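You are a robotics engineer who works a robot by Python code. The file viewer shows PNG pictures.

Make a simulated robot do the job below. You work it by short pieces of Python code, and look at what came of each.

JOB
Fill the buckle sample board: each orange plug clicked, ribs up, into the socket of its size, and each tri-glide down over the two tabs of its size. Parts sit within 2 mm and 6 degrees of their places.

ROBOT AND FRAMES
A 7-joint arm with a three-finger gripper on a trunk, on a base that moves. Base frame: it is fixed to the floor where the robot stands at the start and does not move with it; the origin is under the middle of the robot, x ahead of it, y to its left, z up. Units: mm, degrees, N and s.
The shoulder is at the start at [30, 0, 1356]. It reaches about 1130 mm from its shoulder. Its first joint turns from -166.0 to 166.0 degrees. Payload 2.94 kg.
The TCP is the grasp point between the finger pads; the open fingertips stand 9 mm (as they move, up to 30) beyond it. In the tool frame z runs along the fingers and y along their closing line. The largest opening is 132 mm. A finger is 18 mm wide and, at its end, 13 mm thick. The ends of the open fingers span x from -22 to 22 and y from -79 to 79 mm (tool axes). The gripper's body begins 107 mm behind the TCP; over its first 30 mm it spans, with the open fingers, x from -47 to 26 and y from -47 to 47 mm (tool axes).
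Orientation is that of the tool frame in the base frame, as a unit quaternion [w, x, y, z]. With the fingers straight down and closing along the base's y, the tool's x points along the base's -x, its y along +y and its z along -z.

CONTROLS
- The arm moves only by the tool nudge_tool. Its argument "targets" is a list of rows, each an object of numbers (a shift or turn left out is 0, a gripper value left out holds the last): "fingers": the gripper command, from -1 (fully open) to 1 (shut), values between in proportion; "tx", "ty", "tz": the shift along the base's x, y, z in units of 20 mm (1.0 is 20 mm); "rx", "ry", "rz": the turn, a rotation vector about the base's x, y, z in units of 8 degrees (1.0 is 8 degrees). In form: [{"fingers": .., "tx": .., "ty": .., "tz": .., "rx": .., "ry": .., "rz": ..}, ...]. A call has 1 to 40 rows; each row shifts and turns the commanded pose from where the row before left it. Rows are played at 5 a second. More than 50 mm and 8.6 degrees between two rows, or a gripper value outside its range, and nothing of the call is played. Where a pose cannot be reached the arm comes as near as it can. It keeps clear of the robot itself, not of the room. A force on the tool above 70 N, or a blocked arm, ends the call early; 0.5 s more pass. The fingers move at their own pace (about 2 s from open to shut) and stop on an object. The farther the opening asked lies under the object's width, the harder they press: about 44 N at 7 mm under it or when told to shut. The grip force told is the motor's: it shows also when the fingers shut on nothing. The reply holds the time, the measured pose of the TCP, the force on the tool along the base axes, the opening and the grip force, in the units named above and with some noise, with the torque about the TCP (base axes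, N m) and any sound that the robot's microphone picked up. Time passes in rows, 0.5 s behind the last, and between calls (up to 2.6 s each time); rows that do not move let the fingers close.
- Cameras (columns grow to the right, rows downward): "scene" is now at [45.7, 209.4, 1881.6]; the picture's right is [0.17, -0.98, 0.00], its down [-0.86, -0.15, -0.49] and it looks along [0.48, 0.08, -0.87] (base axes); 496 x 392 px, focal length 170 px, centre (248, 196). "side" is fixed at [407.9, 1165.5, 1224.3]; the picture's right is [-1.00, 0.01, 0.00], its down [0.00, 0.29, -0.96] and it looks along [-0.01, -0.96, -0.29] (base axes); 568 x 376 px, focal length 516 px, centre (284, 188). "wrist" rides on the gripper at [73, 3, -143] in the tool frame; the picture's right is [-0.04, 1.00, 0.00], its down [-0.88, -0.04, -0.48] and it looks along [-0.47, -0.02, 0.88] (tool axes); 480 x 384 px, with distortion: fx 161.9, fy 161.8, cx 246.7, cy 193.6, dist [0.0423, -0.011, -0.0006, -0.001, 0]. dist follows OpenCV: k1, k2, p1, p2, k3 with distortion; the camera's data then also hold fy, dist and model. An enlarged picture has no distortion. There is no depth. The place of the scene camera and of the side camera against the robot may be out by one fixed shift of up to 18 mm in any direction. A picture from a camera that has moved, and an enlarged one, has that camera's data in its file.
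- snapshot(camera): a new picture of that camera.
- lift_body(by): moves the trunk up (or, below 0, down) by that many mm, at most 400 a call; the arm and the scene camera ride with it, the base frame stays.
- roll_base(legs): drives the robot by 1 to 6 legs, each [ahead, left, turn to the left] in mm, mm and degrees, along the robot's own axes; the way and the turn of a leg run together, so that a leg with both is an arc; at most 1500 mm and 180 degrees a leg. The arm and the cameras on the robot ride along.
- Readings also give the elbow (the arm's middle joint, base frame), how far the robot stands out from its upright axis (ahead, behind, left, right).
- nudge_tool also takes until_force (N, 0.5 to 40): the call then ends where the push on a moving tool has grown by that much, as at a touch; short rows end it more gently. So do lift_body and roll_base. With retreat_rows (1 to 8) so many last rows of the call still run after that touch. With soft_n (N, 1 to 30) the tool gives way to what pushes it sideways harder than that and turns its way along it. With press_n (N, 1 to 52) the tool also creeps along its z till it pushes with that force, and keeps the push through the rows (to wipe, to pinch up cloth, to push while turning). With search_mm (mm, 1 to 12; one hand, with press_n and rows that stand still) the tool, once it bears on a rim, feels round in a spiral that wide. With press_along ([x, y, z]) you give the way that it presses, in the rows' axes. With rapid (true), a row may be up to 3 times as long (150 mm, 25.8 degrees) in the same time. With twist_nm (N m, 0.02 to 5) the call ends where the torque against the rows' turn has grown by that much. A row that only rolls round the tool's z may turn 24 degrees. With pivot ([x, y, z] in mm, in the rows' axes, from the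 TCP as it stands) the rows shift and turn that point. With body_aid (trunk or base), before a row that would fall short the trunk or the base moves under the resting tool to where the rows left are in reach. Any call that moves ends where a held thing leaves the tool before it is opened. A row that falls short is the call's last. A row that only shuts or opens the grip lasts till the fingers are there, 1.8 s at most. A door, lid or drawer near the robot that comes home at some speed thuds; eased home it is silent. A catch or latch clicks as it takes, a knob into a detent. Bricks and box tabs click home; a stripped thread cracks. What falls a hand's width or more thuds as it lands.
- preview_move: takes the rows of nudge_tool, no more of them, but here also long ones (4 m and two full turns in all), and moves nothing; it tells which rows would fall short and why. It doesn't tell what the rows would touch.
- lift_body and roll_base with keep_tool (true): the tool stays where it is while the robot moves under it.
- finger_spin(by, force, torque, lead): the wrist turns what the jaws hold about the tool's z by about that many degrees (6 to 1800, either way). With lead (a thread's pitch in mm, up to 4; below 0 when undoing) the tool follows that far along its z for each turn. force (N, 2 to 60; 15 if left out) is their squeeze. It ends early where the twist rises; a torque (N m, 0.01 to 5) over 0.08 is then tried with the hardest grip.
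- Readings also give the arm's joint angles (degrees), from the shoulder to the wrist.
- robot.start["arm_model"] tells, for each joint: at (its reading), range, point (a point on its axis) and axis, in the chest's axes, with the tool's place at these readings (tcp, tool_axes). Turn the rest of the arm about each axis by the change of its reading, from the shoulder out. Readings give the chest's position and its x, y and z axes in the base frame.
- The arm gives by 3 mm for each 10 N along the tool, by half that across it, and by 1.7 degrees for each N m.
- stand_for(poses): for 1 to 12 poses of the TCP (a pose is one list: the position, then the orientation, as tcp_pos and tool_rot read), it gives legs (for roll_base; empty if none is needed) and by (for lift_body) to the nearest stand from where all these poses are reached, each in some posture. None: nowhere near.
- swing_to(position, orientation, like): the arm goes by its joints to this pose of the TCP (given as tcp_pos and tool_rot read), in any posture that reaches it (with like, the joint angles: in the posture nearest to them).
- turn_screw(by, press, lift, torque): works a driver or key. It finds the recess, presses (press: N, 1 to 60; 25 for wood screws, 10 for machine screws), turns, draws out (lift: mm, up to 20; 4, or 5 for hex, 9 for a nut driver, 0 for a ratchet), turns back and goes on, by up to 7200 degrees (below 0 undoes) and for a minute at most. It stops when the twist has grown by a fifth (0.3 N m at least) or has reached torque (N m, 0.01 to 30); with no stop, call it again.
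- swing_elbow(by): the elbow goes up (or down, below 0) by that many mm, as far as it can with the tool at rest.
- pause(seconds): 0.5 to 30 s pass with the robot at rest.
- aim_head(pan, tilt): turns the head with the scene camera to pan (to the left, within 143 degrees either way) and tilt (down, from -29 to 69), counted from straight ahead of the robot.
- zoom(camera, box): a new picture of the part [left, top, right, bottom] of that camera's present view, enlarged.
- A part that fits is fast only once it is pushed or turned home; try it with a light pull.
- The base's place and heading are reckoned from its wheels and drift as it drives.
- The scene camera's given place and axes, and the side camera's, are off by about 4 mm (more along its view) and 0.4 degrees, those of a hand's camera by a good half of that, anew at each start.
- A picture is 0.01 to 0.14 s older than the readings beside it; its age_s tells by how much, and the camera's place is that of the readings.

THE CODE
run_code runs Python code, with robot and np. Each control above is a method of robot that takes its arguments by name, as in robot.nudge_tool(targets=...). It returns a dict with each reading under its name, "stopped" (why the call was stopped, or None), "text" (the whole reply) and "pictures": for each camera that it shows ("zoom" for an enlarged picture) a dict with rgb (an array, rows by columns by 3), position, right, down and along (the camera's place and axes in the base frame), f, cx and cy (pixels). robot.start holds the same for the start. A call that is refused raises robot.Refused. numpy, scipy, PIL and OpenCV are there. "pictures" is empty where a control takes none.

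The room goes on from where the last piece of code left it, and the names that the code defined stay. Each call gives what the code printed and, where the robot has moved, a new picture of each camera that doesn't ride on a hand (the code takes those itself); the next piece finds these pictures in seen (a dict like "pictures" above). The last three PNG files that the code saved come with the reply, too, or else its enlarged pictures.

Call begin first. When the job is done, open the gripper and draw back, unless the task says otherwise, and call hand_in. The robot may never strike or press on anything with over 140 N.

Request:
begin()

```text
The code runs in /workdir/runs/start0.
clock: 0.0
tcp_pos: [61.2, 373.6, 1182.6]
tool_rot: [0.0, 0.0, 1.0, -0.001]
wrist_force: [-0.5, -0.3, 0.8]
torque: [0.0, 0.0, -0.02]
width: 132.2
grip_force: 0.2
joint angles: [-85.3, -5.2, 27.1, 123.6, 0.0, 34.3, 85.3]
elbow: [36.4, 99.7, 1771.2]
trunk travel left (down, up): [-420.0, 120.0]
robot x, y, heading: [-2.4, -4.1, 0.2]
stands out: [270.0, 270.0, 461.0, 270.0]
chest position: [1.0, 4.1, 1355.0]
chest axes: [[1.0, 0.0, -0.0007], [0.0, 1.0, -0.0033], [0.0007, 0.0033, 1.0]]
head pan, tilt: [10.0, 60.6]
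at 0 s; pictures: scene, side
```

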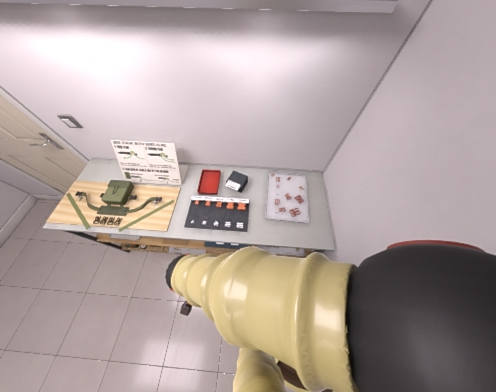

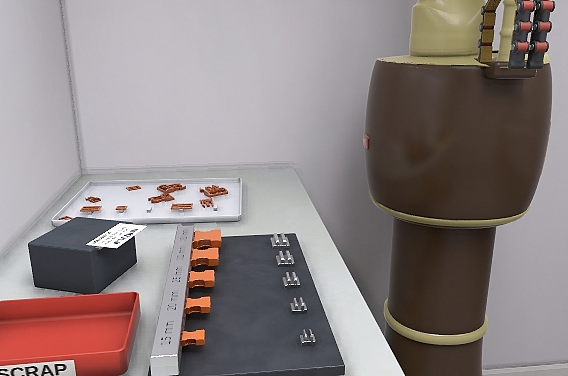

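```python
from PIL import Image
print(robot.start.keys())
print(robot.start['arm_model'])
for k,v in robot.start['pictures'].items():
    print(k,{a:b for a,b in v.items() if a!='rgb'})
def save(p,name):
    Image.fromarray(p['rgb']).save(name)
z=robot.zoom(camera='scene',box=[176,160,266,240]); save(z['pictures']['zoom'],'a.png'); print(z['text']); print(z['pictures']['zoom']['rgb'].shape)
z=robot.zoom(camera='scene',box=[250,160,330,230]); save(z['pictures']['zoom'],'b.png')
z=robot.zoom(camera='scene',box=[100,130,190,200]); save(z['pictures']['zoom'],'c.png')
```

```text
dict_keys(['stopped', 'text', 'clock', 'tcp_pos', 'tool_rot', 'wrist_force', 'torque', 'width', 'grip_force', 'joint angles', 'elbow', 'trunk travel left (down, up)', 'robot x, y, heading', 'stands out', 'chest position', 'chest axes', 'head pan, tilt', 'pictures', 'arm_model'])
{'at': [-85.31, -5.21, 27.14, 123.63, 0.02, 34.31, 85.29], 'range': [[-164.0, 164.0], [-84.0, 118.0], [-26.0, 95.0], [2.0, 147.0], [-164.0, 164.0], [-115.0, 115.0], [-172.0, 172.0]], 'point': [[29.1, -3.9, -176.9], [29.0, -4.5, 1.1], [27.2, -25.5, 223.7], [37.0, 95.5, 416.0], [46.0, 204.4, 330.9], [59.1, 363.4, 100.0], [59.2, 363.8, 30.0]], 'axis': [[0.0007, 0.0033, -1.0], [-0.9967, 0.0818, -0.0005], [-0.9967, 0.0818, -0.0005], [-0.9967, 0.0818, -0.0005], [0.0469, 0.5664, -0.8228], [-0.9966, 0.0821, -0.0002], [0.0007, 0.0056, -1.0]], 'slides': [False, False, False, False, False, False, False], 'tcp': [59.3, 364.9, -168.0], 'tool_axes': [[-1.0, -0.0001, -0.0007], [-0.0001, 1.0, 0.0056], [0.0007, 0.0056, -1.0]]}
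scene {'position': array([  45.7,  209.4, 1881.6]), 'right': array([ 0.1737, -0.9848,  0.0032]), 'down': array([-0.8582, -0.153 , -0.49  ]), 'along': array([ 0.4831,  0.0824, -0.8717]), 'f': 169.8, 'cx': 248.0, 'cy': 196.0, 'age_s': 0.03}
wrist {'position': array([ -13. ,  377.4, 1327. ]), 'right': array([ 0.0439,  0.9991, -0.0013]), 'down': array([ 0.8795, -0.038 ,  0.4746]), 'along': array([ 0.474 , -0.0219, -0.8803]), 'f': 161.9, 'cx': 246.7, 'cy': 193.6, 'fy': 161.8, 'dist': array([ 0.0423, -0.011 , -0.0006, -0.001 ,  0.    ]), 'model': 'radial', 'age_s': 0.051}
side {'position': array([ 407.9, 1165.5, 1224.3]), 'right': array([-0.9999,  0.0127,  0.    ]), 'down': array([ 0.0038,  0.2947, -0.9556]), 'along': array([-0.0122, -0.9555, -0.2948]), 'f': 516.5, 'cx': 284.0, 'cy': 188.0, 'age_s': 0.044}
4.90 times; it has an f, cx and cy of its own
(392, 496, 3)
at 0 s; pictures: a.png, b.png, c.png
```

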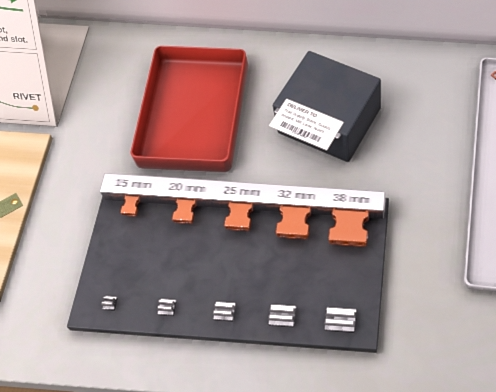

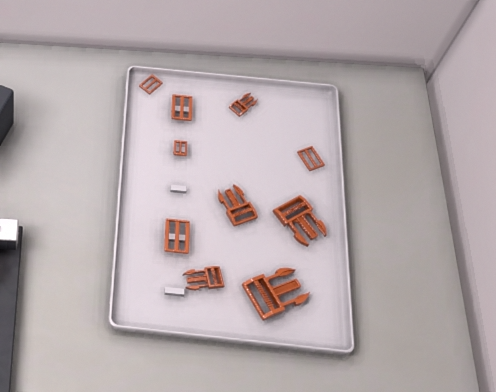

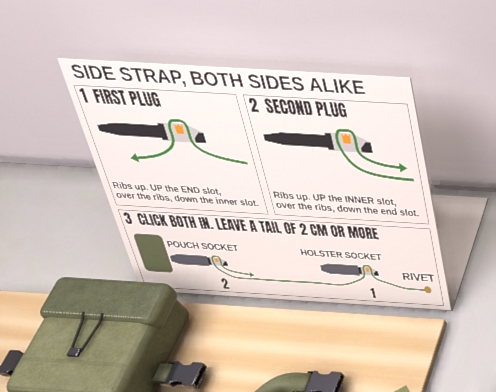

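```python
z=robot.zoom(camera='side',box=[50,170,250,240]); save(z['pictures']['zoom'],'a.png'); print(z['text']); print(z['pictures']['zoom']['rgb'].shape)
z=robot.zoom(camera='side',box=[150,215,350,365]); save(z['pictures']['zoom'],'b.png')
z=robot.snapshot(camera='wrist'); save(z['pictures']['wrist'],'c.png'); print(z['text'])
```

```text
2.84 times; it has an f, cx and cy of its own
(376, 568, 3)
taken
at 0 s; pictures: a.png, b.png, c.png
```

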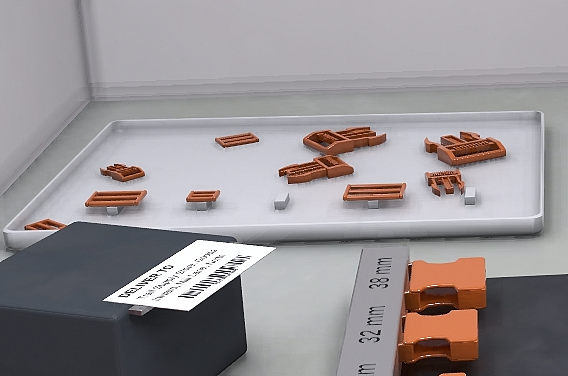

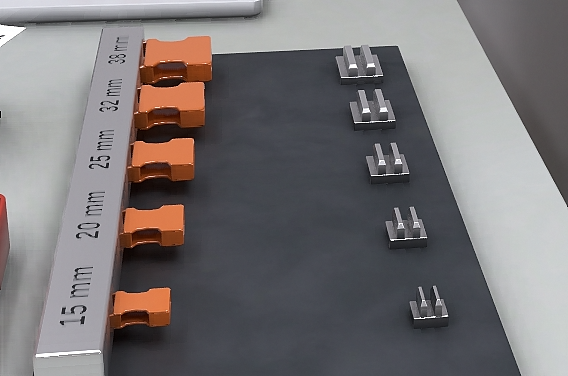

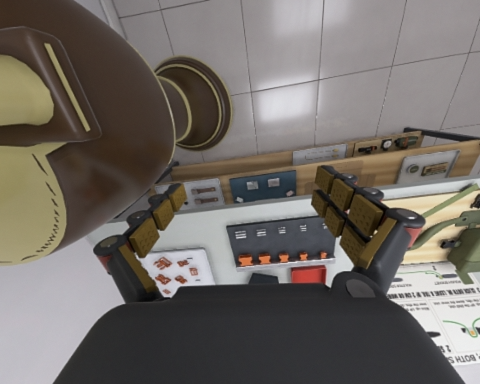

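```python
import cv2, json
from scipy.spatial.transform import Rotation as Rot
np.set_printoptions(precision=2,suppress=True,linewidth=150)
def ray(p,u,v):
    fx=p['f']; fy=p.get('fy',fx)
    if 'dist' in p and p['dist'] is not None and np.any(np.array(p['dist'])!=0):
        K=np.array([[fx,0,p['cx']],[0,fy,p['cy']],[0,0,1]])
        x,y=cv2.undistortPoints(np.array([[[u,v]]],float),K,np.array(p['dist'],float))[0,0]
    else:
        x=(u-p['cx'])/fx; y=(v-p['cy'])/fy
    d=np.array(p['along'])+x*np.array(p['right'])+y*np.array(p['down'])
    return np.array(p['position'],float),d/np.linalg.norm(d)
def tri(obs):
    A=np.zeros((3,3));b=np.zeros(3);rs=[ray(*o) for o in obs]
    for o,d in rs:
        M=np.eye(3)-np.outer(d,d);A+=M;b+=M@o
    X=np.linalg.solve(A,b)
    return X,[round(float(np.linalg.norm(np.cross(X-o,d))),2) for o,d in rs]
def onz(p,u,v,z):
    o,d=ray(p,u,v); return o+d*(z-o[2])/d[2]
def Z(cam,box):
    return robot.zoom(camera=cam,box=[float(b) for b in box])['pictures']['zoom']
s1=Z('scene',[176,160,266,240]); s2=Z('scene',[250,160,330,230])
d1=Z('side',[50,170,250,240]); d2=Z('side',[150,215,350,365])
print({a:b for a,b in s1.items() if a!='rgb'})
print('tab38',tri([(s1,340,318),(d2,360,58)]))
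print('tab15',tri([(s1,109,302),(d2,430,300)]))
print('sock38',tri([(s1,349,226),(d2,180,48)]))
print('sock15',tri([(s1,130,205),(d2,145,296)]))
print('board corner',tri([(s1,378,349),(d2,398,47)]))
print('tg38',tri([(s2,177,236),(d1,375,190)]))
print('tg32',tri([(s2,182,107),(d1,115,197)]))
print('tg25',tri([(s2,311,158),(d1,237,139)]))
print('plug38',tri([(s2,275,295),(d1,465,147)]))
```

```text
{'position': array([  45.7,  209.4, 1881.6]), 'right': array([ 0.17, -0.98,  0.  ]), 'down': array([-0.86, -0.15, -0.49]), 'along': array([ 0.48,  0.08, -0.87]), 'f': 832.1, 'cx': 380.3, 'cy': 176.4, 'age_s': 0.03}
tab38 (array([399.12, 319.26, 868.76]), [4.73, 4.73])
tab15 (array([367.81, 616.85, 866.48]), [3.64, 3.64])
sock38 (array([523.49, 331.89, 881.63]), [5.13, 5.13])
sock15 (array([503.04, 630.89, 878.31]), [4.25, 4.25])
board corner (array([371.05, 265.15, 855.2 ]), [4.0, 4.0])
tg38 (array([610.39, 101.38, 853.58]), [6.32, 6.32])
tg32 (array([804.48, 112.61, 852.01]), [6.83, 6.83])
tg25 (array([758.7 , -59.13, 845.07]), [6.65, 6.65])
plug38 (array([555.34, -20.77, 849.34]), [7.06, 7.06])
at 0 s; pictures: 009_zoom.png, 010_zoom.png, 011_zoom.png
```

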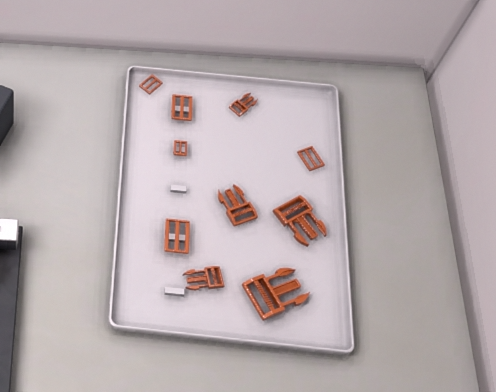

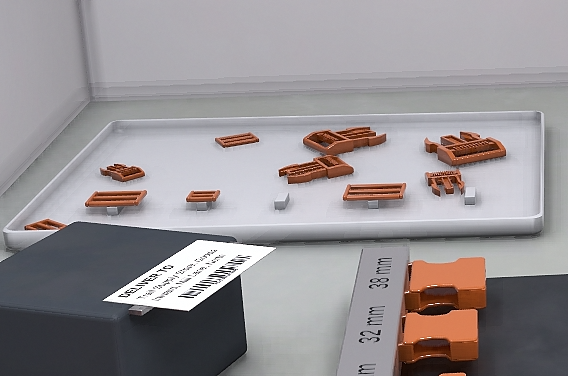

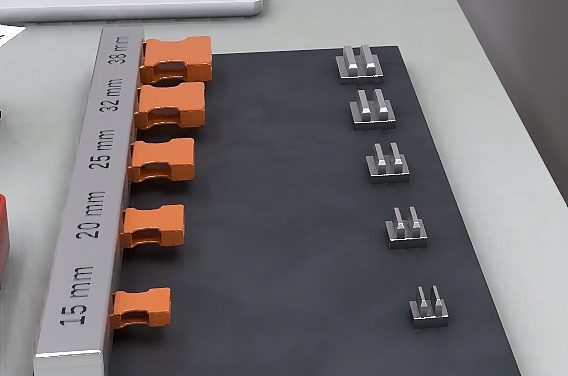

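```python
last=dict(robot.start)
def Rq(q): return Rot.from_quat([q[1],q[2],q[3],q[0]])
def qR(R):
    q=R.as_quat(); return [float(q[3]),float(q[0]),float(q[1]),float(q[2])]
R0=Rq([0,0,1,0])
def Rdown(yaw=0,pitch=0,roll=0):
    # yaw about base z; pitch about tool y ; roll about tool x
    return Rot.from_euler('z',yaw,degrees=True)*R0*Rot.from_euler('y',pitch,degrees=True)*Rot.from_euler('x',roll,degrees=True)
def upd(r):
    global last
    if 'tcp_pos' in r: last=r
    return r
def P(): return np.array(last['tcp_pos'],float)
def RR(): return Rq(last['tool_rot'])
def rows_for(dp,drv,step=30,astep=7,n=None,fingers=None):
    dp=np.array(dp,float);drv=np.array(drv,float)
    if n is None: n=int(max(1,np.ceil(np.linalg.norm(dp)/step),np.ceil(np.linalg.norm(drv)/astep)))
    row=dict(tx=dp[0]/n/20,ty=dp[1]/n/20,tz=dp[2]/n/20,rx=drv[0]/n/8,ry=drv[1]/n/8,rz=drv[2]/n/8)
    row={k:float(v) for k,v in row.items()}
    if fingers is not None: row['fingers']=float(fingers)
    return [dict(row) for _ in range(n)]
def rows_to(p,R=None,**k):
    dp=np.array(p,float)-P()
    drv=np.zeros(3) if R is None else np.degrees((R*RR().inv()).as_rotvec())
    return rows_for(dp,drv,**k)
def st(r=None):
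    r=r or last
    e=(Rq(r['tool_rot'])*R0.inv()).as_euler('xyz',degrees=True)
    print('t',r['clock'],'pos',r['tcp_pos'],'eul',e,'F',r['wrist_force'],'T',r['torque'],'w',r['width'],'g',r['grip_force'],'stop',r['stopped'])
print(robot.preview_move(targets=rows_to([450,470,1020],Rdown(0)))['text'])
print(robot.stand_for(poses=[[830,140,850,0,0,1,0],[370,620,860,0,0,1,0],[520,630,880,0,0,1,0],[560,-20,850,0,0,1,0]])['text'])
```

```text
every row is in reach
legs: [[0.0, 150.0, 0.0]]
by: -100.0
at 0 s; pictures: scene, side
```

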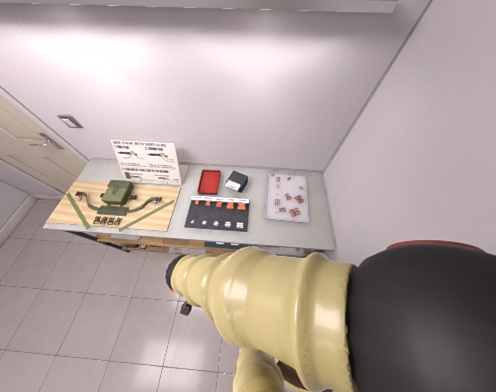

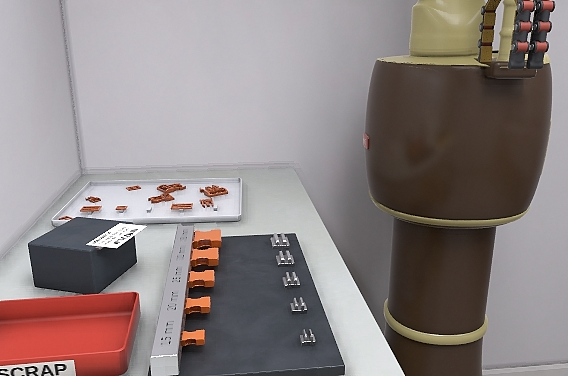

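```python
r=upd(robot.roll_base(legs=[[0,150,0]])); print(r['text'])
print(robot.preview_move(targets=rows_to([450,470,1130],Rdown(0)))['text'])
r=upd(robot.nudge_tool(targets=rows_to([450,470,1130],Rdown(0)))); print(r['text'])
r=upd(robot.lift_body(by=-100)); print(r['text'])
w=robot.snapshot(camera='wrist')['pictures']['wrist']; save(w,'a.png')
```

```text
clock: 2.3
tcp_pos: [61.4, 522.9, 1183.6]
tool_rot: [-0.001, 0.001, 1.0, -0.001]
wrist_force: [-0.5, -1.1, -0.5]
torque: [0.02, -0.01, -0.03]
width: 132.2
grip_force: 0.0
joint angles: [-85.3, -5.2, 27.2, 123.6, 0.1, 34.3, 85.2]
elbow: [39.6, 248.2, 1770.8]
trunk travel left (down, up): [-420.0, 120.0]
robot x, y, heading: [-0.7, 146.4, -0.1]
stands out: [270.0, 270.0, 461.0, 270.0]
chest position: [1.3, 153.6, 1355.5]
chest axes: [[1.0, -0.0015, -0.0007], [0.0015, 1.0, -0.0037], [0.0008, 0.0037, 1.0]]
head pan, tilt: [10.0, 60.6]
every row is in reach
clock: 6.2
tcp_pos: [450.7, 467.5, 1130.4]
tool_rot: [-0.001, 0.001, 1.0, -0.001]
wrist_force: [-0.3, 0.7, -0.7]
torque: [0.0, 0.0, 0.0]
width: 132.2
grip_force: 0.1
joint angles: [-37.2, 15.5, 26.8, 101.0, 0.0, 36.5, 37.2]
elbow: [223.5, 295.5, 1710.3]
joints allow a turn about the tool's z of: [130.0, -210.0]
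trunk travel left (down, up): [-420.0, 120.0]
robot x, y, heading: [-0.7, 146.3, -0.1]
stands out: [517.0, 270.0, 407.0, 270.0]
chest position: [6.8, 153.5, 1355.2]
chest axes: [[1.0, -0.0016, -0.0038], [0.0016, 1.0, -0.0034], [0.0038, 0.0033, 1.0]]
head pan, tilt: [10.0, 60.6]
clock: 8.2
tcp_pos: [450.3, 466.8, 1032.9]
tool_rot: [0.0, 0.001, 1.0, -0.001]
wrist_force: [-0.1, 1.0, -0.1]
torque: [0.0, 0.03, 0.0]
width: 132.2
grip_force: 0.0
joint angles: [-37.2, 15.3, 27.2, 100.8, 0.0, 36.5, 37.2]
elbow: [222.9, 292.8, 1608.5]
trunk travel left (down, up): [-320.0, 220.0]
robot x, y, heading: [-0.7, 146.3, -0.1]
stands out: [516.0, 270.0, 407.0, 270.0]
chest position: [5.2, 152.2, 1256.9]
chest axes: [[1.0, -0.0015, -0.0035], [0.0015, 1.0, -0.0032], [0.0035, 0.0032, 1.0]]
head pan, tilt: [10.0, 60.6]
at 8 s; pictures: scene, side, a.png
```

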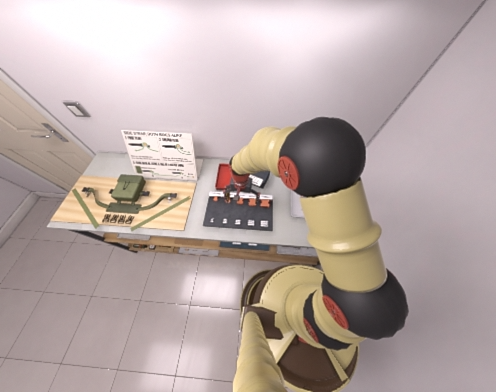

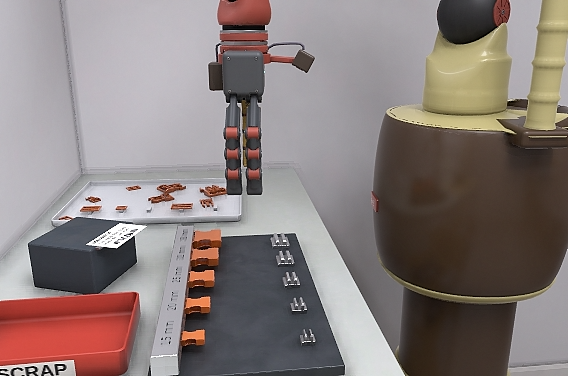

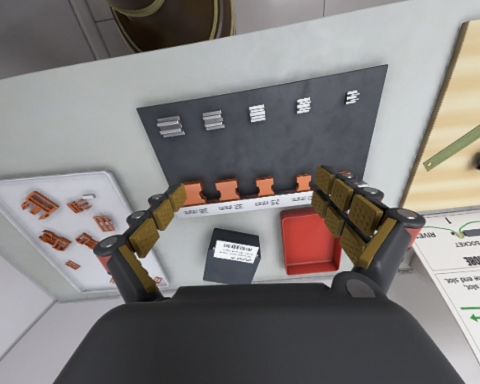

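```python
def grip(f,n=2):
    return upd(robot.nudge_tool(targets=[{'fingers':float(f)}]+[{} if False else {'tx':0.0}]*n))
def tile(ims,name,cols=2,scale=1):
    ims=[i['rgb'] if isinstance(i,dict) else i for i in ims]
    h=max(i.shape[0] for i in ims);w=max(i.shape[1] for i in ims)
    rows=(len(ims)+cols-1)//cols
    o=np.zeros((h*rows,w*cols,3),np.uint8)
    for k,i in enumerate(ims):
        o[(k//cols)*h:(k//cols)*h+i.shape[0],(k%cols)*w:(k%cols)*w+i.shape[1]]=i
    if scale!=1:o=cv2.resize(o,None,fx=scale,fy=scale,interpolation=cv2.INTER_CUBIC)
    Image.fromarray(o).save(name)
def W(): return robot.snapshot(camera='wrist')['pictures']['wrist']
G={};ims=[];ims2=[]
for f in [-0.5,0,0.3,0.6,0.8,1.0]:
    r=grip(f); st()
    a=Z('side',[170,110,320,220]); b=Z('wrist',[167,110,327,238]); G[f]=(r,a,b); ims.append(a); ims2.append(b)
tile(ims,'a.png',3); tile(ims2,'b.png',3)
```

```text
t 9.7 pos [451.2, 467.6, 1030.2] eul [-0.23  0.11 -0.11] F [0.4, -0.9, -1.3] T [0.04, 0.0, -0.01] w 98.7 g 0.1 stop None
t 11.1 pos [451.9, 467.0, 1031.7] eul [-0.23  0.11 -0.11] F [-0.1, 0.1, 0.0] T [0.01, 0.0, -0.01] w 66.1 g 0.0 stop None
t 12.5 pos [451.7, 467.0, 1031.3] eul [-0.11 -0.46 -0.11] F [1.1, -0.4, 0.4] T [0.0, -0.01, -0.03] w 46.0 g 0.0 stop None
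t 13.9 pos [452.2, 467.1, 1031.7] eul [-0.   -0.23  0.11] F [0.2, 0.5, 0.5] T [0.02, 0.01, 0.02] w 26.0 g 0.0 stop None
t 15.1 pos [451.8, 466.7, 1031.2] eul [-0.   -0.11  0.11] F [0.3, 0.6, -0.1] T [0.0, 0.01, 0.0] w 12.9 g 0.0 stop None
t 16.5 pos [452.1, 466.7, 1031.4] eul [-0.23  0.    0.  ] F [0.0, 0.4, 0.9] T [-0.04, -0.03, 0.02] w 0.0 g 36.6 stop None
at 17 s; pictures: scene, side, a.png, b.png
```

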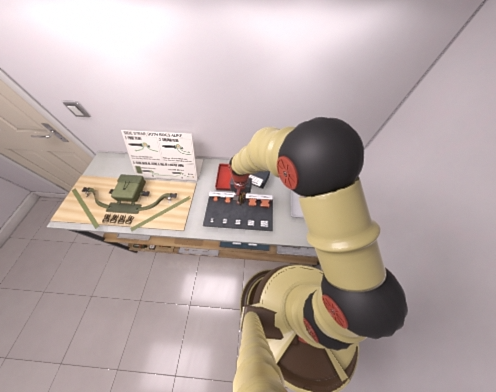

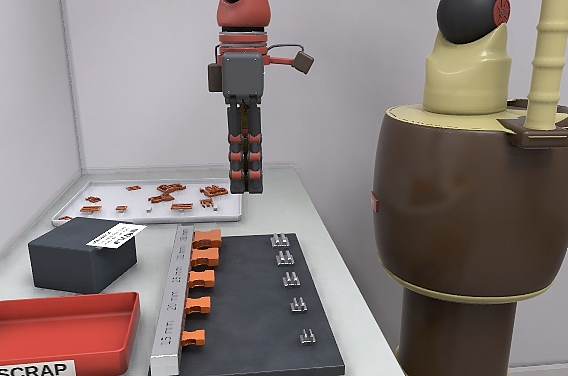

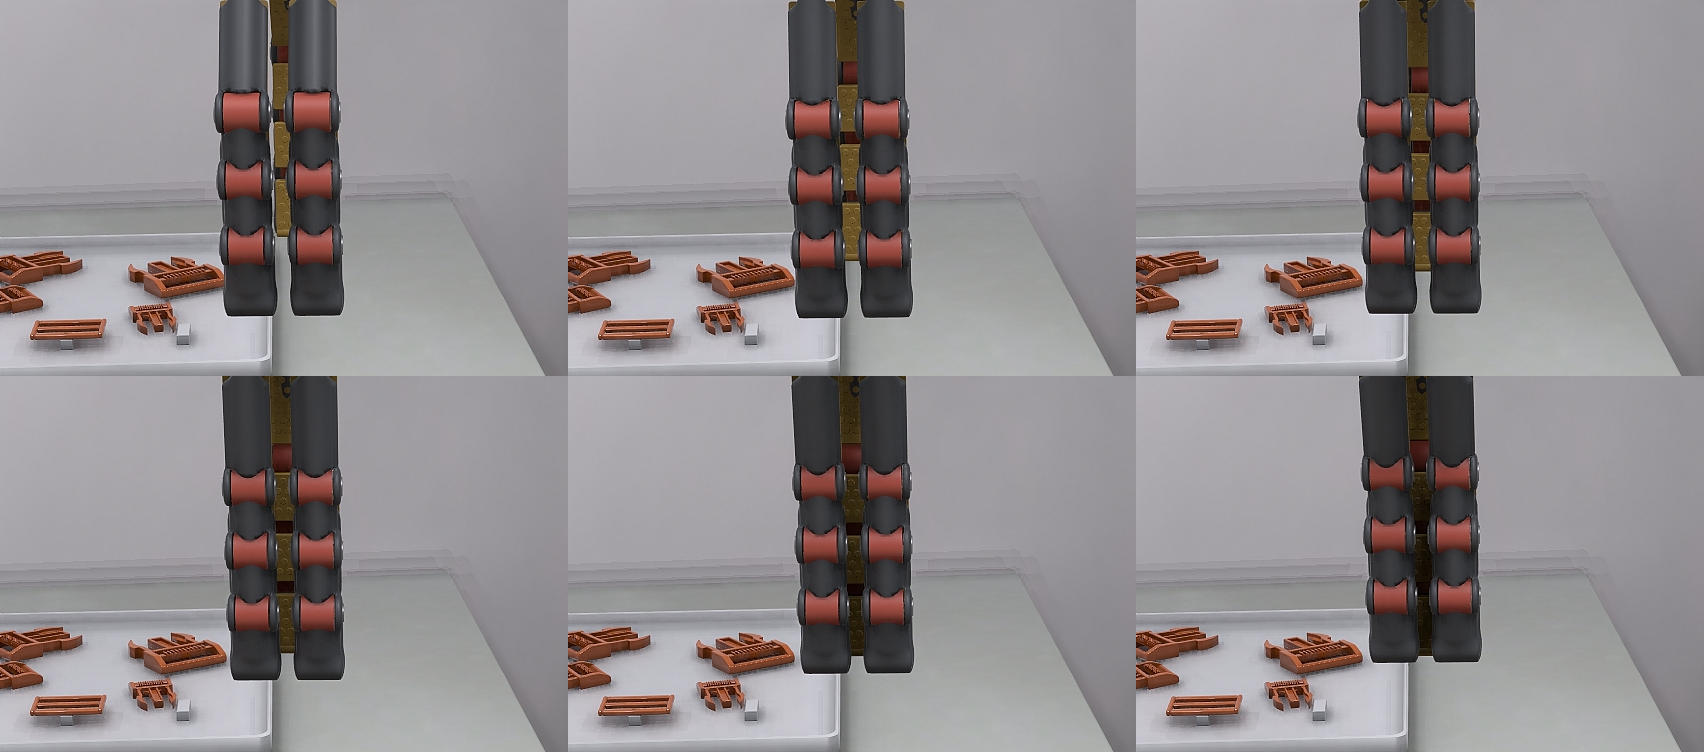

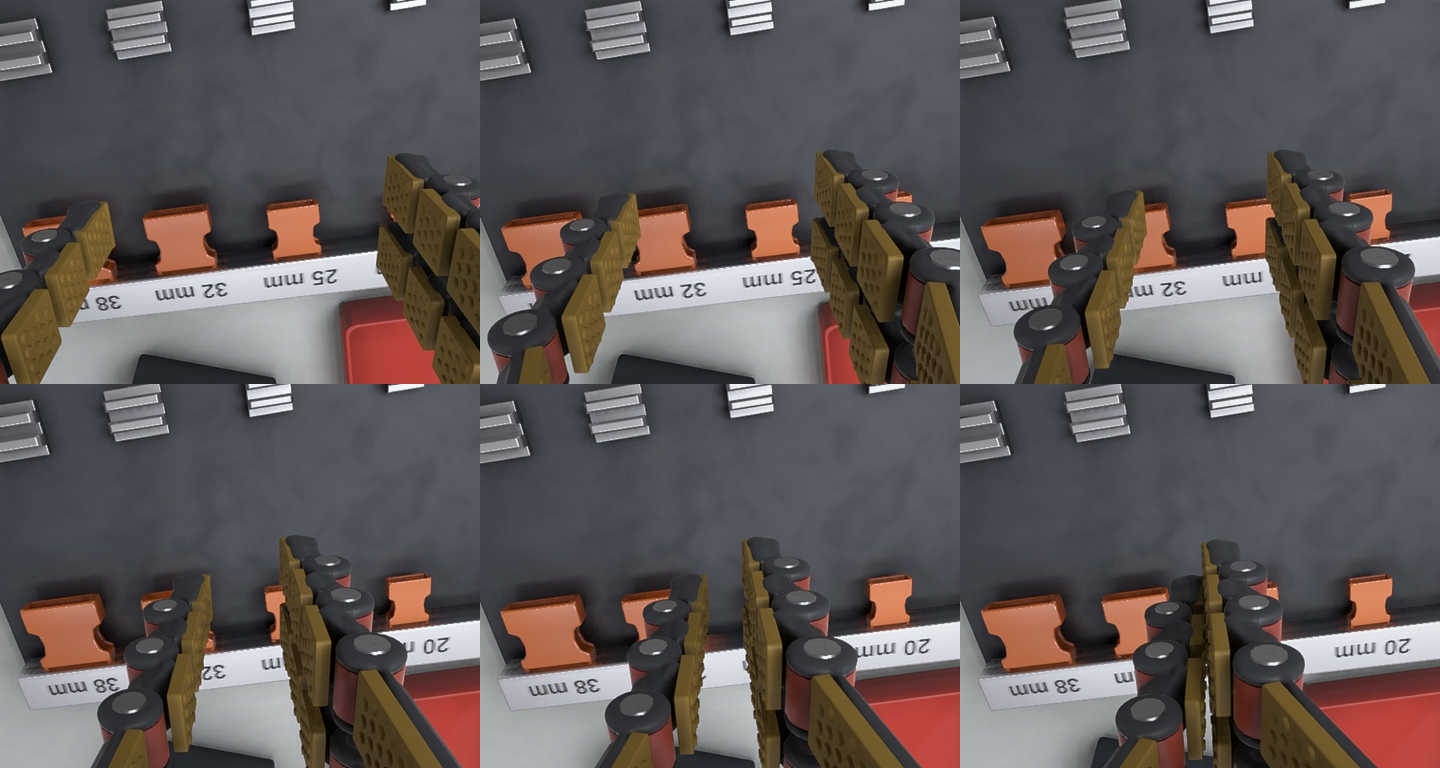

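```python
grip(-1,1)
L=[]
for i in range(8):
    r=upd(robot.pause(seconds=0.5)); L.append(list(r['tcp_pos'])+list((Rq(r['tool_rot'])*R0.inv()).as_euler('xyz',degrees=True))+list(r['wrist_force']))
L=np.array(L);print(L); print(L.std(0))
def go(p,R=None,**k):
    kw={a:k.pop(a) for a in ['until_force'] if a in k}
    r=upd(robot.nudge_tool(targets=rows_to(p,R,**k),**kw))
    if r['stopped']: print('STOPPED',r['stopped'])
    return r
go([640,50,1000],Rdown(0)); st()
w=W(); save(w,'a.png')
print({a:b for a,b in w.items() if a!='rgb'})
```

```text
[[ 449.3   466.6  1031.4    -0.11    0.      0.      0.8     0.1    -0.5 ]
 [ 449.3   466.6  1031.4    -0.11    0.      0.      0.7    -0.1    -0.6 ]
 [ 449.3   466.6  1031.4    -0.11    0.      0.      0.1    -0.7    -0.6 ]
 [ 449.3   466.6  1031.4    -0.11    0.      0.      0.      0.3    -0.2 ]
 [ 449.3   466.6  1031.4    -0.11    0.      0.      0.      0.      0.9 ]
 [ 449.3   466.6  1031.4    -0.11    0.      0.     -0.6     0.4    -0.4 ]
 [ 449.3   466.6  1031.4    -0.11    0.      0.      1.2    -0.8    -0.4 ]
 [ 449.3   466.6  1031.4    -0.11    0.      0.     -0.3    -0.1    -0.5 ]]
[0.   0.   0.   0.   0.   0.   0.57 0.4  0.46]
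t 27.6 pos [641.9, 52.2, 1000.0] eul [0. 0. 0.] F [-0.5, -0.3, 1.0] T [0.02, 0.0, -0.01] w 132.0 g 0.0 stop None
{'position': array([ 568.4,   56.1, 1143.5]), 'right': array([ 0.04,  1.  , -0.  ]), 'down': array([ 0.88, -0.04,  0.47]), 'along': array([ 0.47, -0.02, -0.88]), 'f': 161.9, 'cx': 246.7, 'cy': 193.6, 'fy': 161.8, 'dist': array([ 0.04, -0.01, -0.  , -0.  ,  0.  ]), 'model': 'radial', 'age_s': 0.055}
at 28 s; pictures: scene, side, a.png
```

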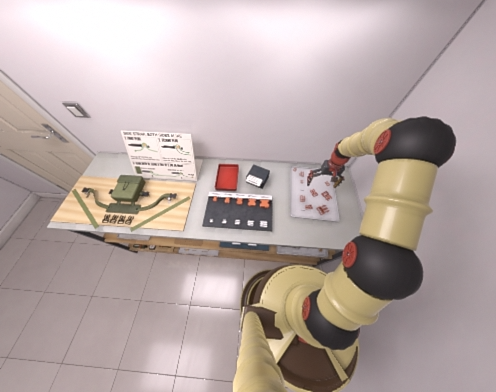

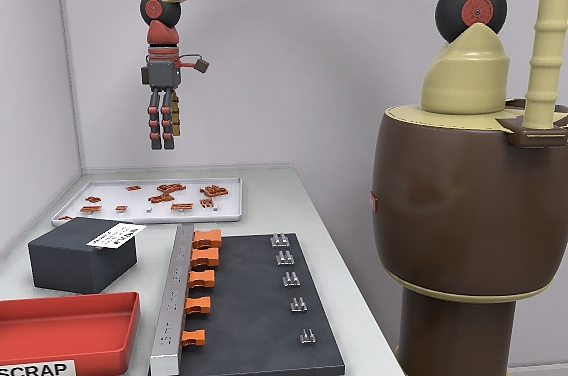

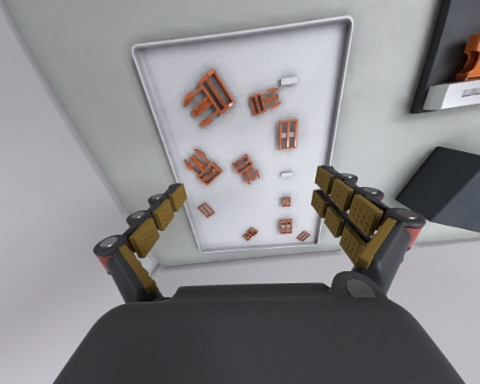

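```python
def proj(p,X):
    X=np.atleast_2d(np.array(X,float))-np.array(p['position'])
    x=X@np.array(p['right']);y=X@np.array(p['down']);z=X@np.array(p['along'])
    x=x/z;y=y/z
    if 'dist' in p and p['dist'] is not None:
        k1,k2,p1,p2,k3=p['dist'];r2=x*x+y*y;s=1+k1*r2+k2*r2**2+k3*r2**3
        x,y=x*s+2*p1*x*y+p2*(r2+2*x*x), y*s+p1*(r2+2*y*y)+2*p2*x*y
    return np.stack([p['f']*x+p['cx'],p.get('fy',p['f'])*y+p['cy']],-1)
def ZW(X,mag=6,cam='wrist'):
    p=robot.snapshot(camera=cam)['pictures'][cam]
    u,v=proj(p,X)[0]; h,w_=p['rgb'].shape[:2]
    bw,bh=w_/mag/2,h/mag/2
    u=min(max(u,bw),w_-bw);v=min(max(v,bh),h-bh)
    return Z(cam,[u-bw,v-bh,u+bw,v+bh])
parts={k:onz(w,*uv,850) for k,uv in dict(p38=(210,97),p20=(264,100),p32=(203,167),p25=(247,168),p15=(250,234),t38=(288,134),t25=(206,210),t15=(286,202),t32=(285,226),t20=(303,236)).items()}
for k,v in parts.items(): print(k,v)
go([620,20,915],Rdown(0)); st()
w1=W(); save(w1,'a.png')
V1={k:ZW(parts[k],4 if k in('p38','p32') else 6) for k in ['p38','p20','p32','p25','t38']}
tile([V1[k] for k in V1],'b.png',3)
print({a:b for a,b in V1['p38'].items() if a!='rgb'})
```

```text
p38 [555.11   0.23 850.  ]
p20 [562.42  83.37 850.  ]
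p32 [665.9  -30.49 850.  ]
p25 [671.29  52.21 850.  ]
p15 [835.56  52.34 850.  ]
t38 [613.95 124.75 850.  ]
t25 [762.93 -40.75 850.  ]
t15 [750.15 131.38 850.  ]
t32 [814.82 133.59 850.  ]
t20 [846.8  178.17 850.  ]
t 28.9 pos [618.9, 16.3, 914.6] eul [0.11 0.   0.  ] F [0.6, -0.4, -0.8] T [0.01, -0.01, -0.05] w 132.0 g 0.2 stop None
{'position': array([ 546.1,   22.4, 1059.7]), 'right': array([0.04, 1.  , 0.  ]), 'down': array([ 0.88, -0.04,  0.48]), 'along': array([ 0.48, -0.02, -0.88]), 'f': 653.4, 'cx': 314.9, 'cy': 503.2, 'age_s': 0.037}
at 29 s; pictures: scene, side, a.png, b.png
```

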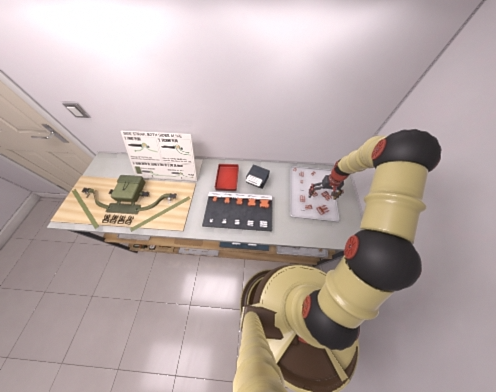

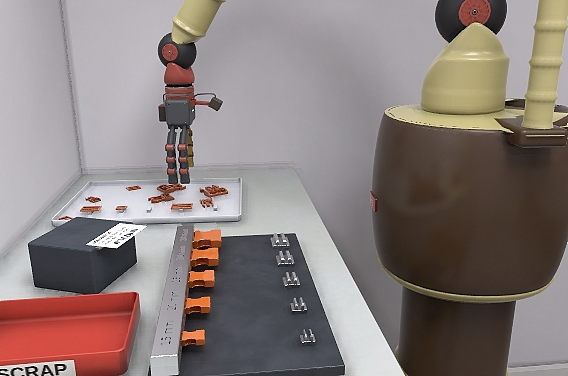

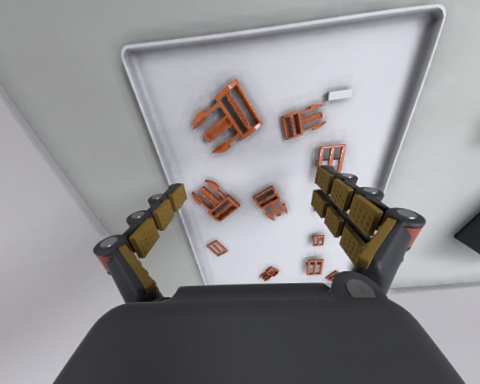

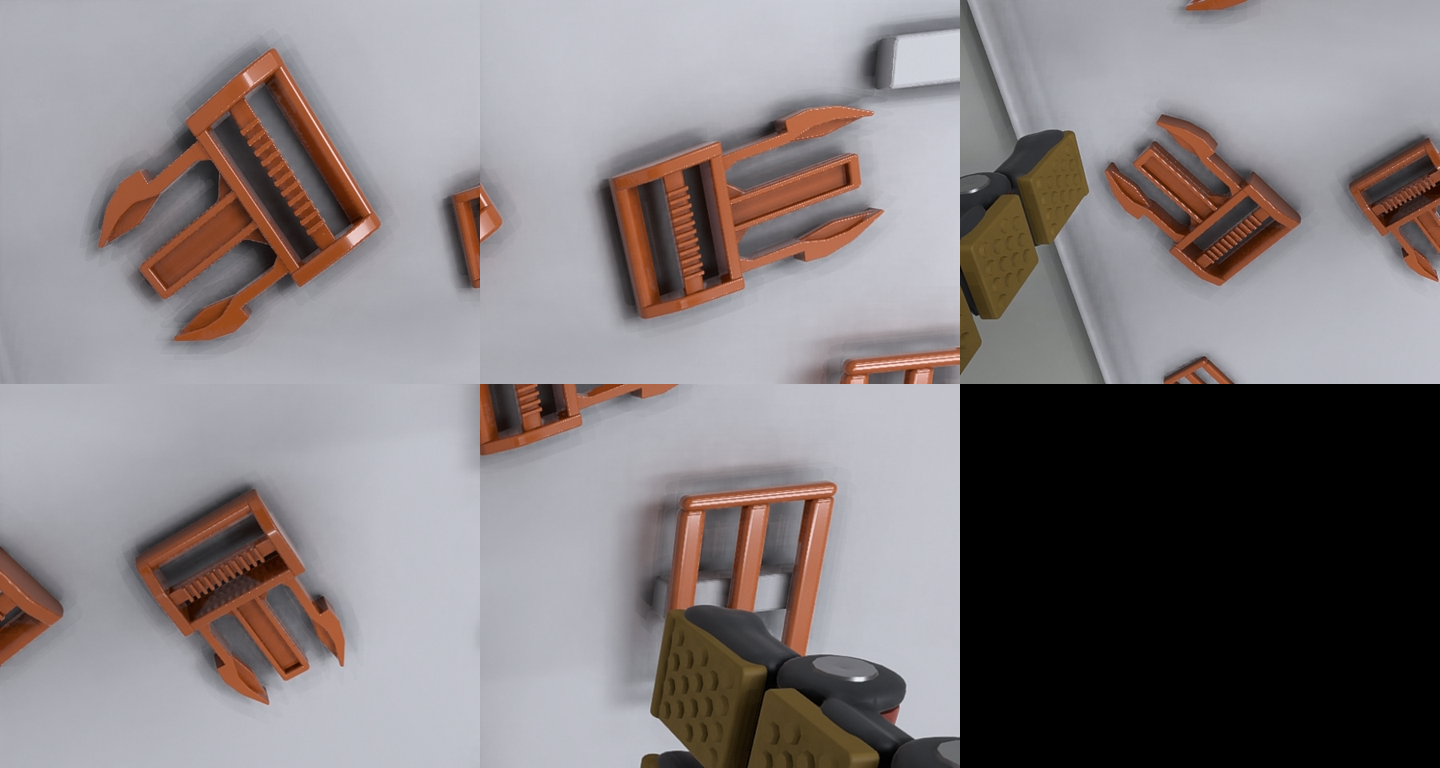

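```python
print(robot.preview_move(targets=rows_to([820,90,920],Rdown(0)))['text'])
go([820,90,920],Rdown(0)); st(); print(last['joint angles'])
w2=W(); save(w2,'a.png')
V2={k:ZW(parts[k],6) for k in ['p15','t15','t32','t20','t25','p25']}
tile([V2[k] for k in V2],'b.png',3)
p0=P(); c=np.zeros(3)
for d in [(0,0,0),(0,0,0),(0.5,0,0),(0.5,0,0),(0,0.5,0),(0,0.5,0),(0,0,1),(0,0,1),(-5,0,0),(0,-5,0),(0,0,0),(5,5,0)]:
    r=upd(robot.nudge_tool(targets=rows_for(d,[0,0,0]))); c+=d
    e=(RR()*R0.inv()).as_euler('xyz',degrees=True)
    a=P()-p0-c
    r=upd(robot.pause(seconds=0.5))
    print(d,a,e,P()-p0-c,(RR()*R0.inv()).as_euler('xyz',degrees=True))
```

```text
every row is in reach
t 31.0 pos [819.8, 93.8, 921.9] eul [0.   0.11 0.  ] F [0.1, -0.3, -0.1] T [0.03, -0.03, -0.01] w 132.0 g 0.1 stop None
[4.0, 59.7, 13.5, 51.2, 0.0, 55.3, -4.0]
(0, 0, 0) [-0.6 -2.2 -0.8] [0. 0. 0.] [-0.5 -2.3 -0.6] [0. 0. 0.]
(0, 0, 0) [-0.5 -2.3 -0.6] [0. 0. 0.] [-0.5 -2.3 -0.6] [0. 0. 0.]
(0.5, 0, 0) [ 0.6 -0.4  0. ] [0. 0. 0.] [ 0.6 -0.4 -0.2] [0. 0. 0.]
(0.5, 0, 0) [ 0.3 -1.9 -1.3] [0. 0. 0.] [ 0.  -1.9 -1.5] [0. 0. 0.]
(0, 0.5, 0) [ 0.1 -2.4 -1.5] [0. 0. 0.] [ 0.1 -2.4 -1.5] [0. 0. 0.]
(0, 0.5, 0) [ 1.  -1.8 -2.1] [0. 0. 0.] [ 1.2 -1.9 -1.8] [0. 0. 0.]
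(0, 0, 1) [-1.4 -1.1 -1.8] [0. 0. 0.] [-1.2 -1.1 -1.8] [0. 0. 0.]
(0, 0, 1) [ 0.  -1.3 -1.3] [0. 0. 0.] [-0.1 -1.4 -1.3] [0. 0. 0.]
(-5, 0, 0) [-2.  -2.2 -0.7] [ 0.   -0.11  0.  ] [-1.7 -2.2 -1.1] [0. 0. 0.]
(0, -5, 0) [-1.4 -2.  -2.3] [0. 0. 0.] [-1.4 -1.8 -2.3] [0. 0. 0.]
(0, 0, 0) [-1.4 -1.9 -2.3] [0. 0. 0.] [-1.4 -1.9 -2.2] [0. 0. 0.]
(5, 5, 0) [-0.5 -1.3 -1.4] [0. 0. 0.] [-0.3 -0.9 -2.9] [0. 0. 0.]
at 43 s; pictures: scene, side, a.png, b.png
```

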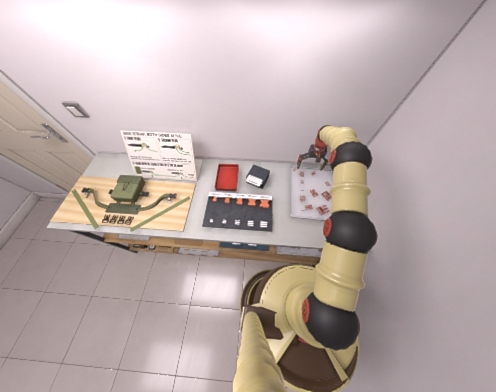

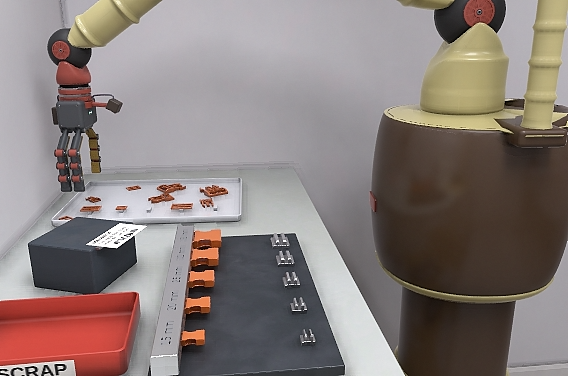

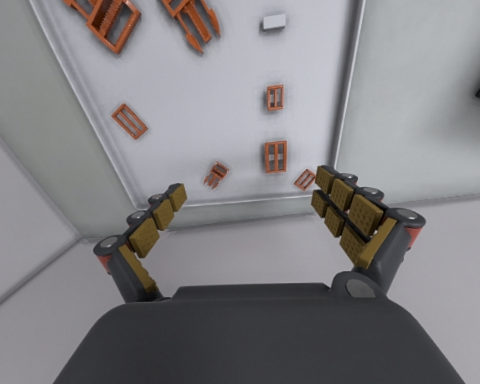

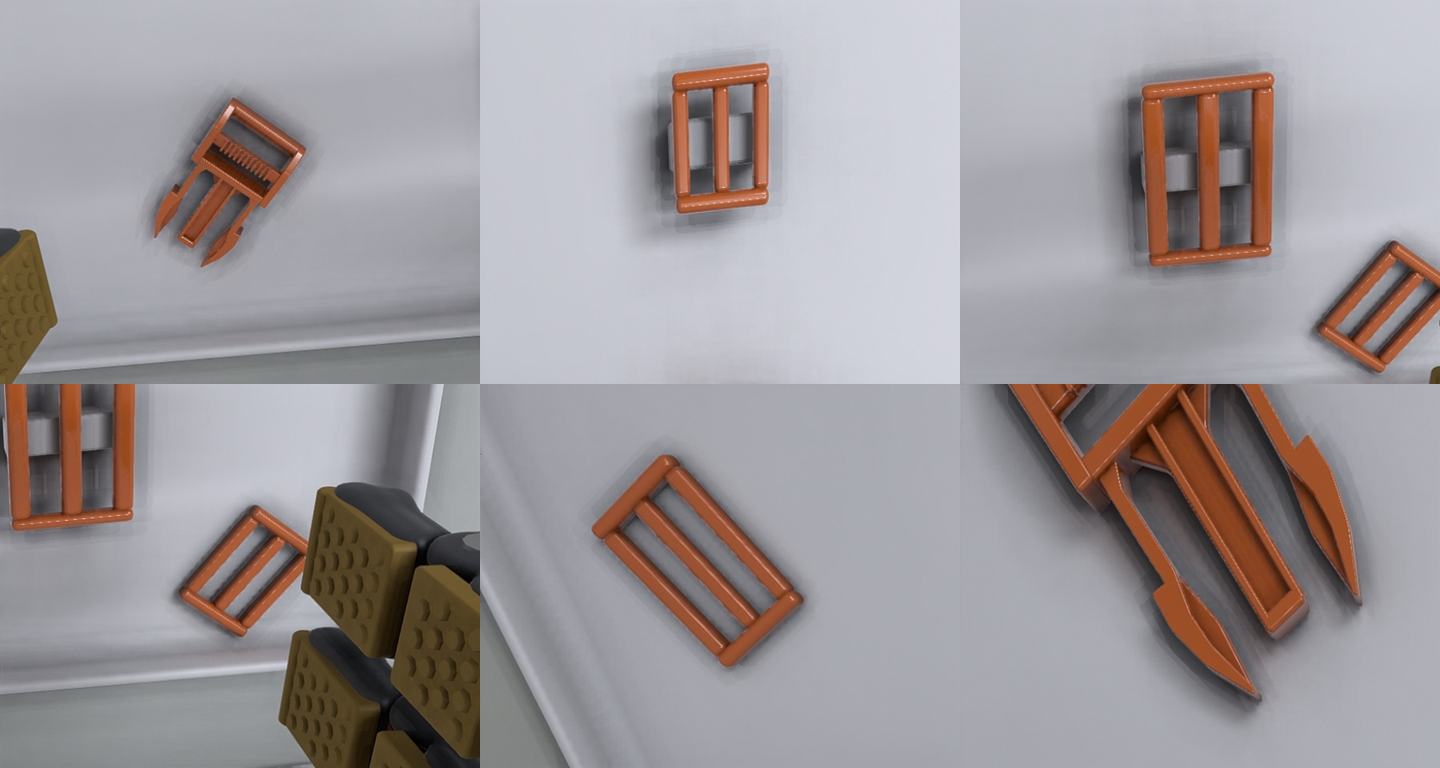

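```python
def orange(im):
    im=im.astype(float); return (im[...,0]-im[...,2])/(im.sum(-1)+30)
def cen(p):
    m=orange(p['rgb'])>0.2
    ys,xs=np.nonzero(m); return onz(p,xs.mean(),ys.mean(),850)
p0=P(); c=np.zeros(3); c0=np.array(W()['position'])
box=[235,58,315,122]
box=[236,66,316,130]
for d in [(0,0,0),(0,0,0),(0.5,0,0),(0.5,0,0),(0,0.5,0),(0,0.5,0),(0,0,1),(0,0,1),(-5,0,0),(0,-5,0),(0,0,0),(5,5,0)]:
    r=upd(robot.nudge_tool(targets=rows_for(d,[0,0,0]))); c+=d
    z=Z('wrist',box)
    q=dict(z); q['position']=c0+c
    print(d,'tcp',P()-p0-c,'cam',np.array(z['position'])-c0-c,'obj',cen(z),'obj by cmd',cen(q), np.round(z['along'],4).tolist())
save(z,'a.png')
```

```text
(0, 0, 0) tcp [-0.1  0.1  0.1] cam [-0.1  0.   0. ] obj [740.93 131.44 850.  ] obj by cmd [741.03 131.44 850.  ] [0.474, -0.0219, -0.8802]
(0, 0, 0) tcp [-0.1  0.   0.1] cam [-0.1  0.   0. ] obj [740.87 131.45 850.  ] obj by cmd [740.97 131.45 850.  ] [0.474, -0.0219, -0.8802]
(0.5, 0, 0) tcp [0.  0.2 0.4] cam [0.  0.2 0.3] obj [740.94 131.5  850.  ] obj by cmd [740.95 131.26 850.  ] [0.4743, -0.0219, -0.8801]
(0.5, 0, 0) tcp [ 0.2 -1.9  1.3] cam [-1.1 -1.6  1. ] obj [739.24 130.44 850.  ] obj by cmd [740.38 131.88 850.  ] [0.4737, -0.0217, -0.8804]
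(0, 0.5, 0) tcp [1.4 1.1 1.9] cam [ 0.8 -0.4  2.2] obj [741.42 131.24 850.  ] obj by cmd [740.71 131.32 850.  ] [0.4766, -0.0213, -0.8788]
(0, 0.5, 0) tcp [1.4 0.6 1.8] cam [ 0.8 -0.9  2.1] obj [741.36 131.18 850.  ] obj by cmd [740.65 131.77 850.  ] [0.4764, -0.0214, -0.8789]
(0, 0, 1) tcp [ 1.4 -0.9  1.5] cam [-0.9 -2.6  2.2] obj [739.82 129.47 850.  ] obj by cmd [740.8  131.75 850.  ] [0.4751, -0.0213, -0.8797]
(0, 0, 1) tcp [1.3 0.  1.7] cam [-0.2 -1.8  1.6] obj [740.19 129.82 850.  ] obj by cmd [740.45 131.39 850.  ] [0.4753, -0.0214, -0.8795]
(-5, 0, 0) tcp [-0.9  1.1  0. ] cam [-1.2  1.6 -0.4] obj [740.1  132.08 850.  ] obj by cmd [741.29 130.53 850.  ] [0.4749, -0.0215, -0.8797]
(0, -5, 0) tcp [0.2 0.4 0.3] cam [ 0.8 -0.5 -0.8] obj [741.41 131.34 850.  ] obj by cmd [740.6  131.98 850.  ] [0.4747, -0.0209, -0.8799]
(0, 0, 0) tcp [-0.1  0.9  0.2] cam [-1.  -0.7  0.1] obj [740.03 130.86 850.  ] obj by cmd [741.03 131.55 850.  ] [0.4755, -0.0208, -0.8795]
(5, 5, 0) tcp [ 0.4 -0.1  0.9] cam [-1.  -2.4  0.5] obj [740.1  129.13 850.  ] obj by cmd [741.12 131.46 850.  ] [0.4762, -0.022, -0.8791]
at 49 s; pictures: scene, side, a.png
```

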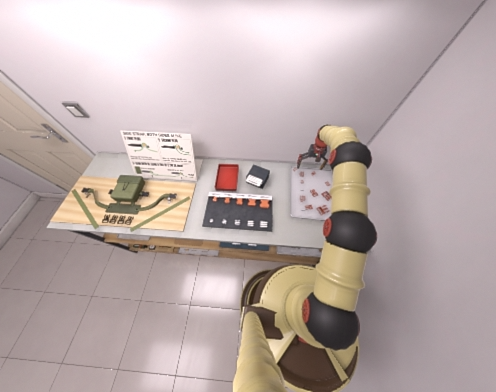

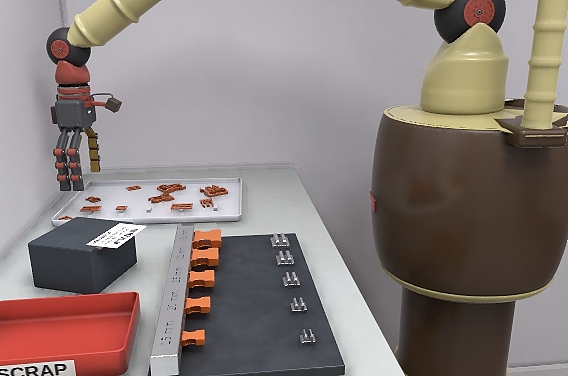

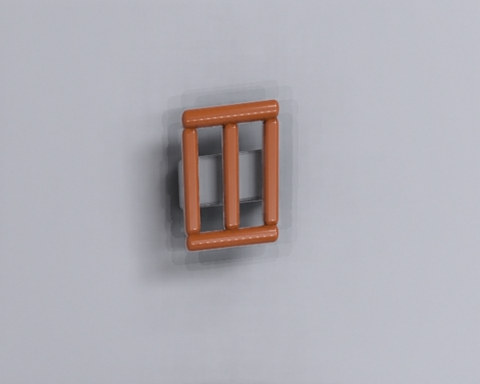

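```python
class C: pass
C.p=P().copy(); C.R=R0; LOG=[]
def raw(rows,**kw):
    r=upd(robot.nudge_tool(targets=rows,**kw))
    return r
def mv(p=None,R=None,d=None,step=30,astep=7,n=None,fingers=None,hold=1,**kw):
    if d is not None: p=C.p+np.array(d,float)
    if p is None: p=C.p
    p=np.array(p,float); R=C.R if R is None else R
    rows=rows_for(p-C.p,np.degrees((R*C.R.inv()).as_rotvec()),step=step,astep=astep,n=n,fingers=fingers)+[{'tx':0.0}]*hold
    r=raw(rows,**kw)
    if r['stopped']:
        print('STOPPED:',r['stopped']); C.p=P().copy(); C.R=RR()
    else:
        C.p=p;C.R=R
        LOG.append((C.p.copy(),P()-C.p,np.degrees((RR()*C.R.inv()).as_rotvec())))
        if np.linalg.norm(P()-C.p)>5: print('BIG ERR',P()-C.p, r['text'])
    return r
def resync(n=10,a=4,up=True):
    p0=C.p.copy();E=[];A=[]
    ds=[(a,0,0),(0,a,a),(-a,0,0),(0,-a,a),(0,0,0)]
    for i in range(n):
        mv(p0+np.array(ds[i%5])); E.append(LOG[-1][1]);A.append(LOG[-1][2])
    if np.any(C.p!=p0): mv(p0)
    e=np.mean(E,0);an=np.mean(A,0)
    print('resync',e,np.std(E,0),an,np.std(A,0))
    if up:
        C.p=C.p+e; C.R=Rot.from_rotvec(np.radians(an))*C.R
resync(20)
mv([700,90,1000],R0); mv([480,400,1000]); mv([480,400,945]); resync(20,up=False)
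w=W(); save(w,'a.png')
```

```text
resync [-0.07 -0.29  0.29] [0.8  0.71 0.92] [0.   0.01 0.  ] [0.   0.05 0.  ]
resync [ 0.29 -0.3   0.15] [0.63 0.68 0.79] [ 0.   -0.02  0.  ] [0.   0.04 0.  ]
at 83 s; pictures: scene, side, a.png
```

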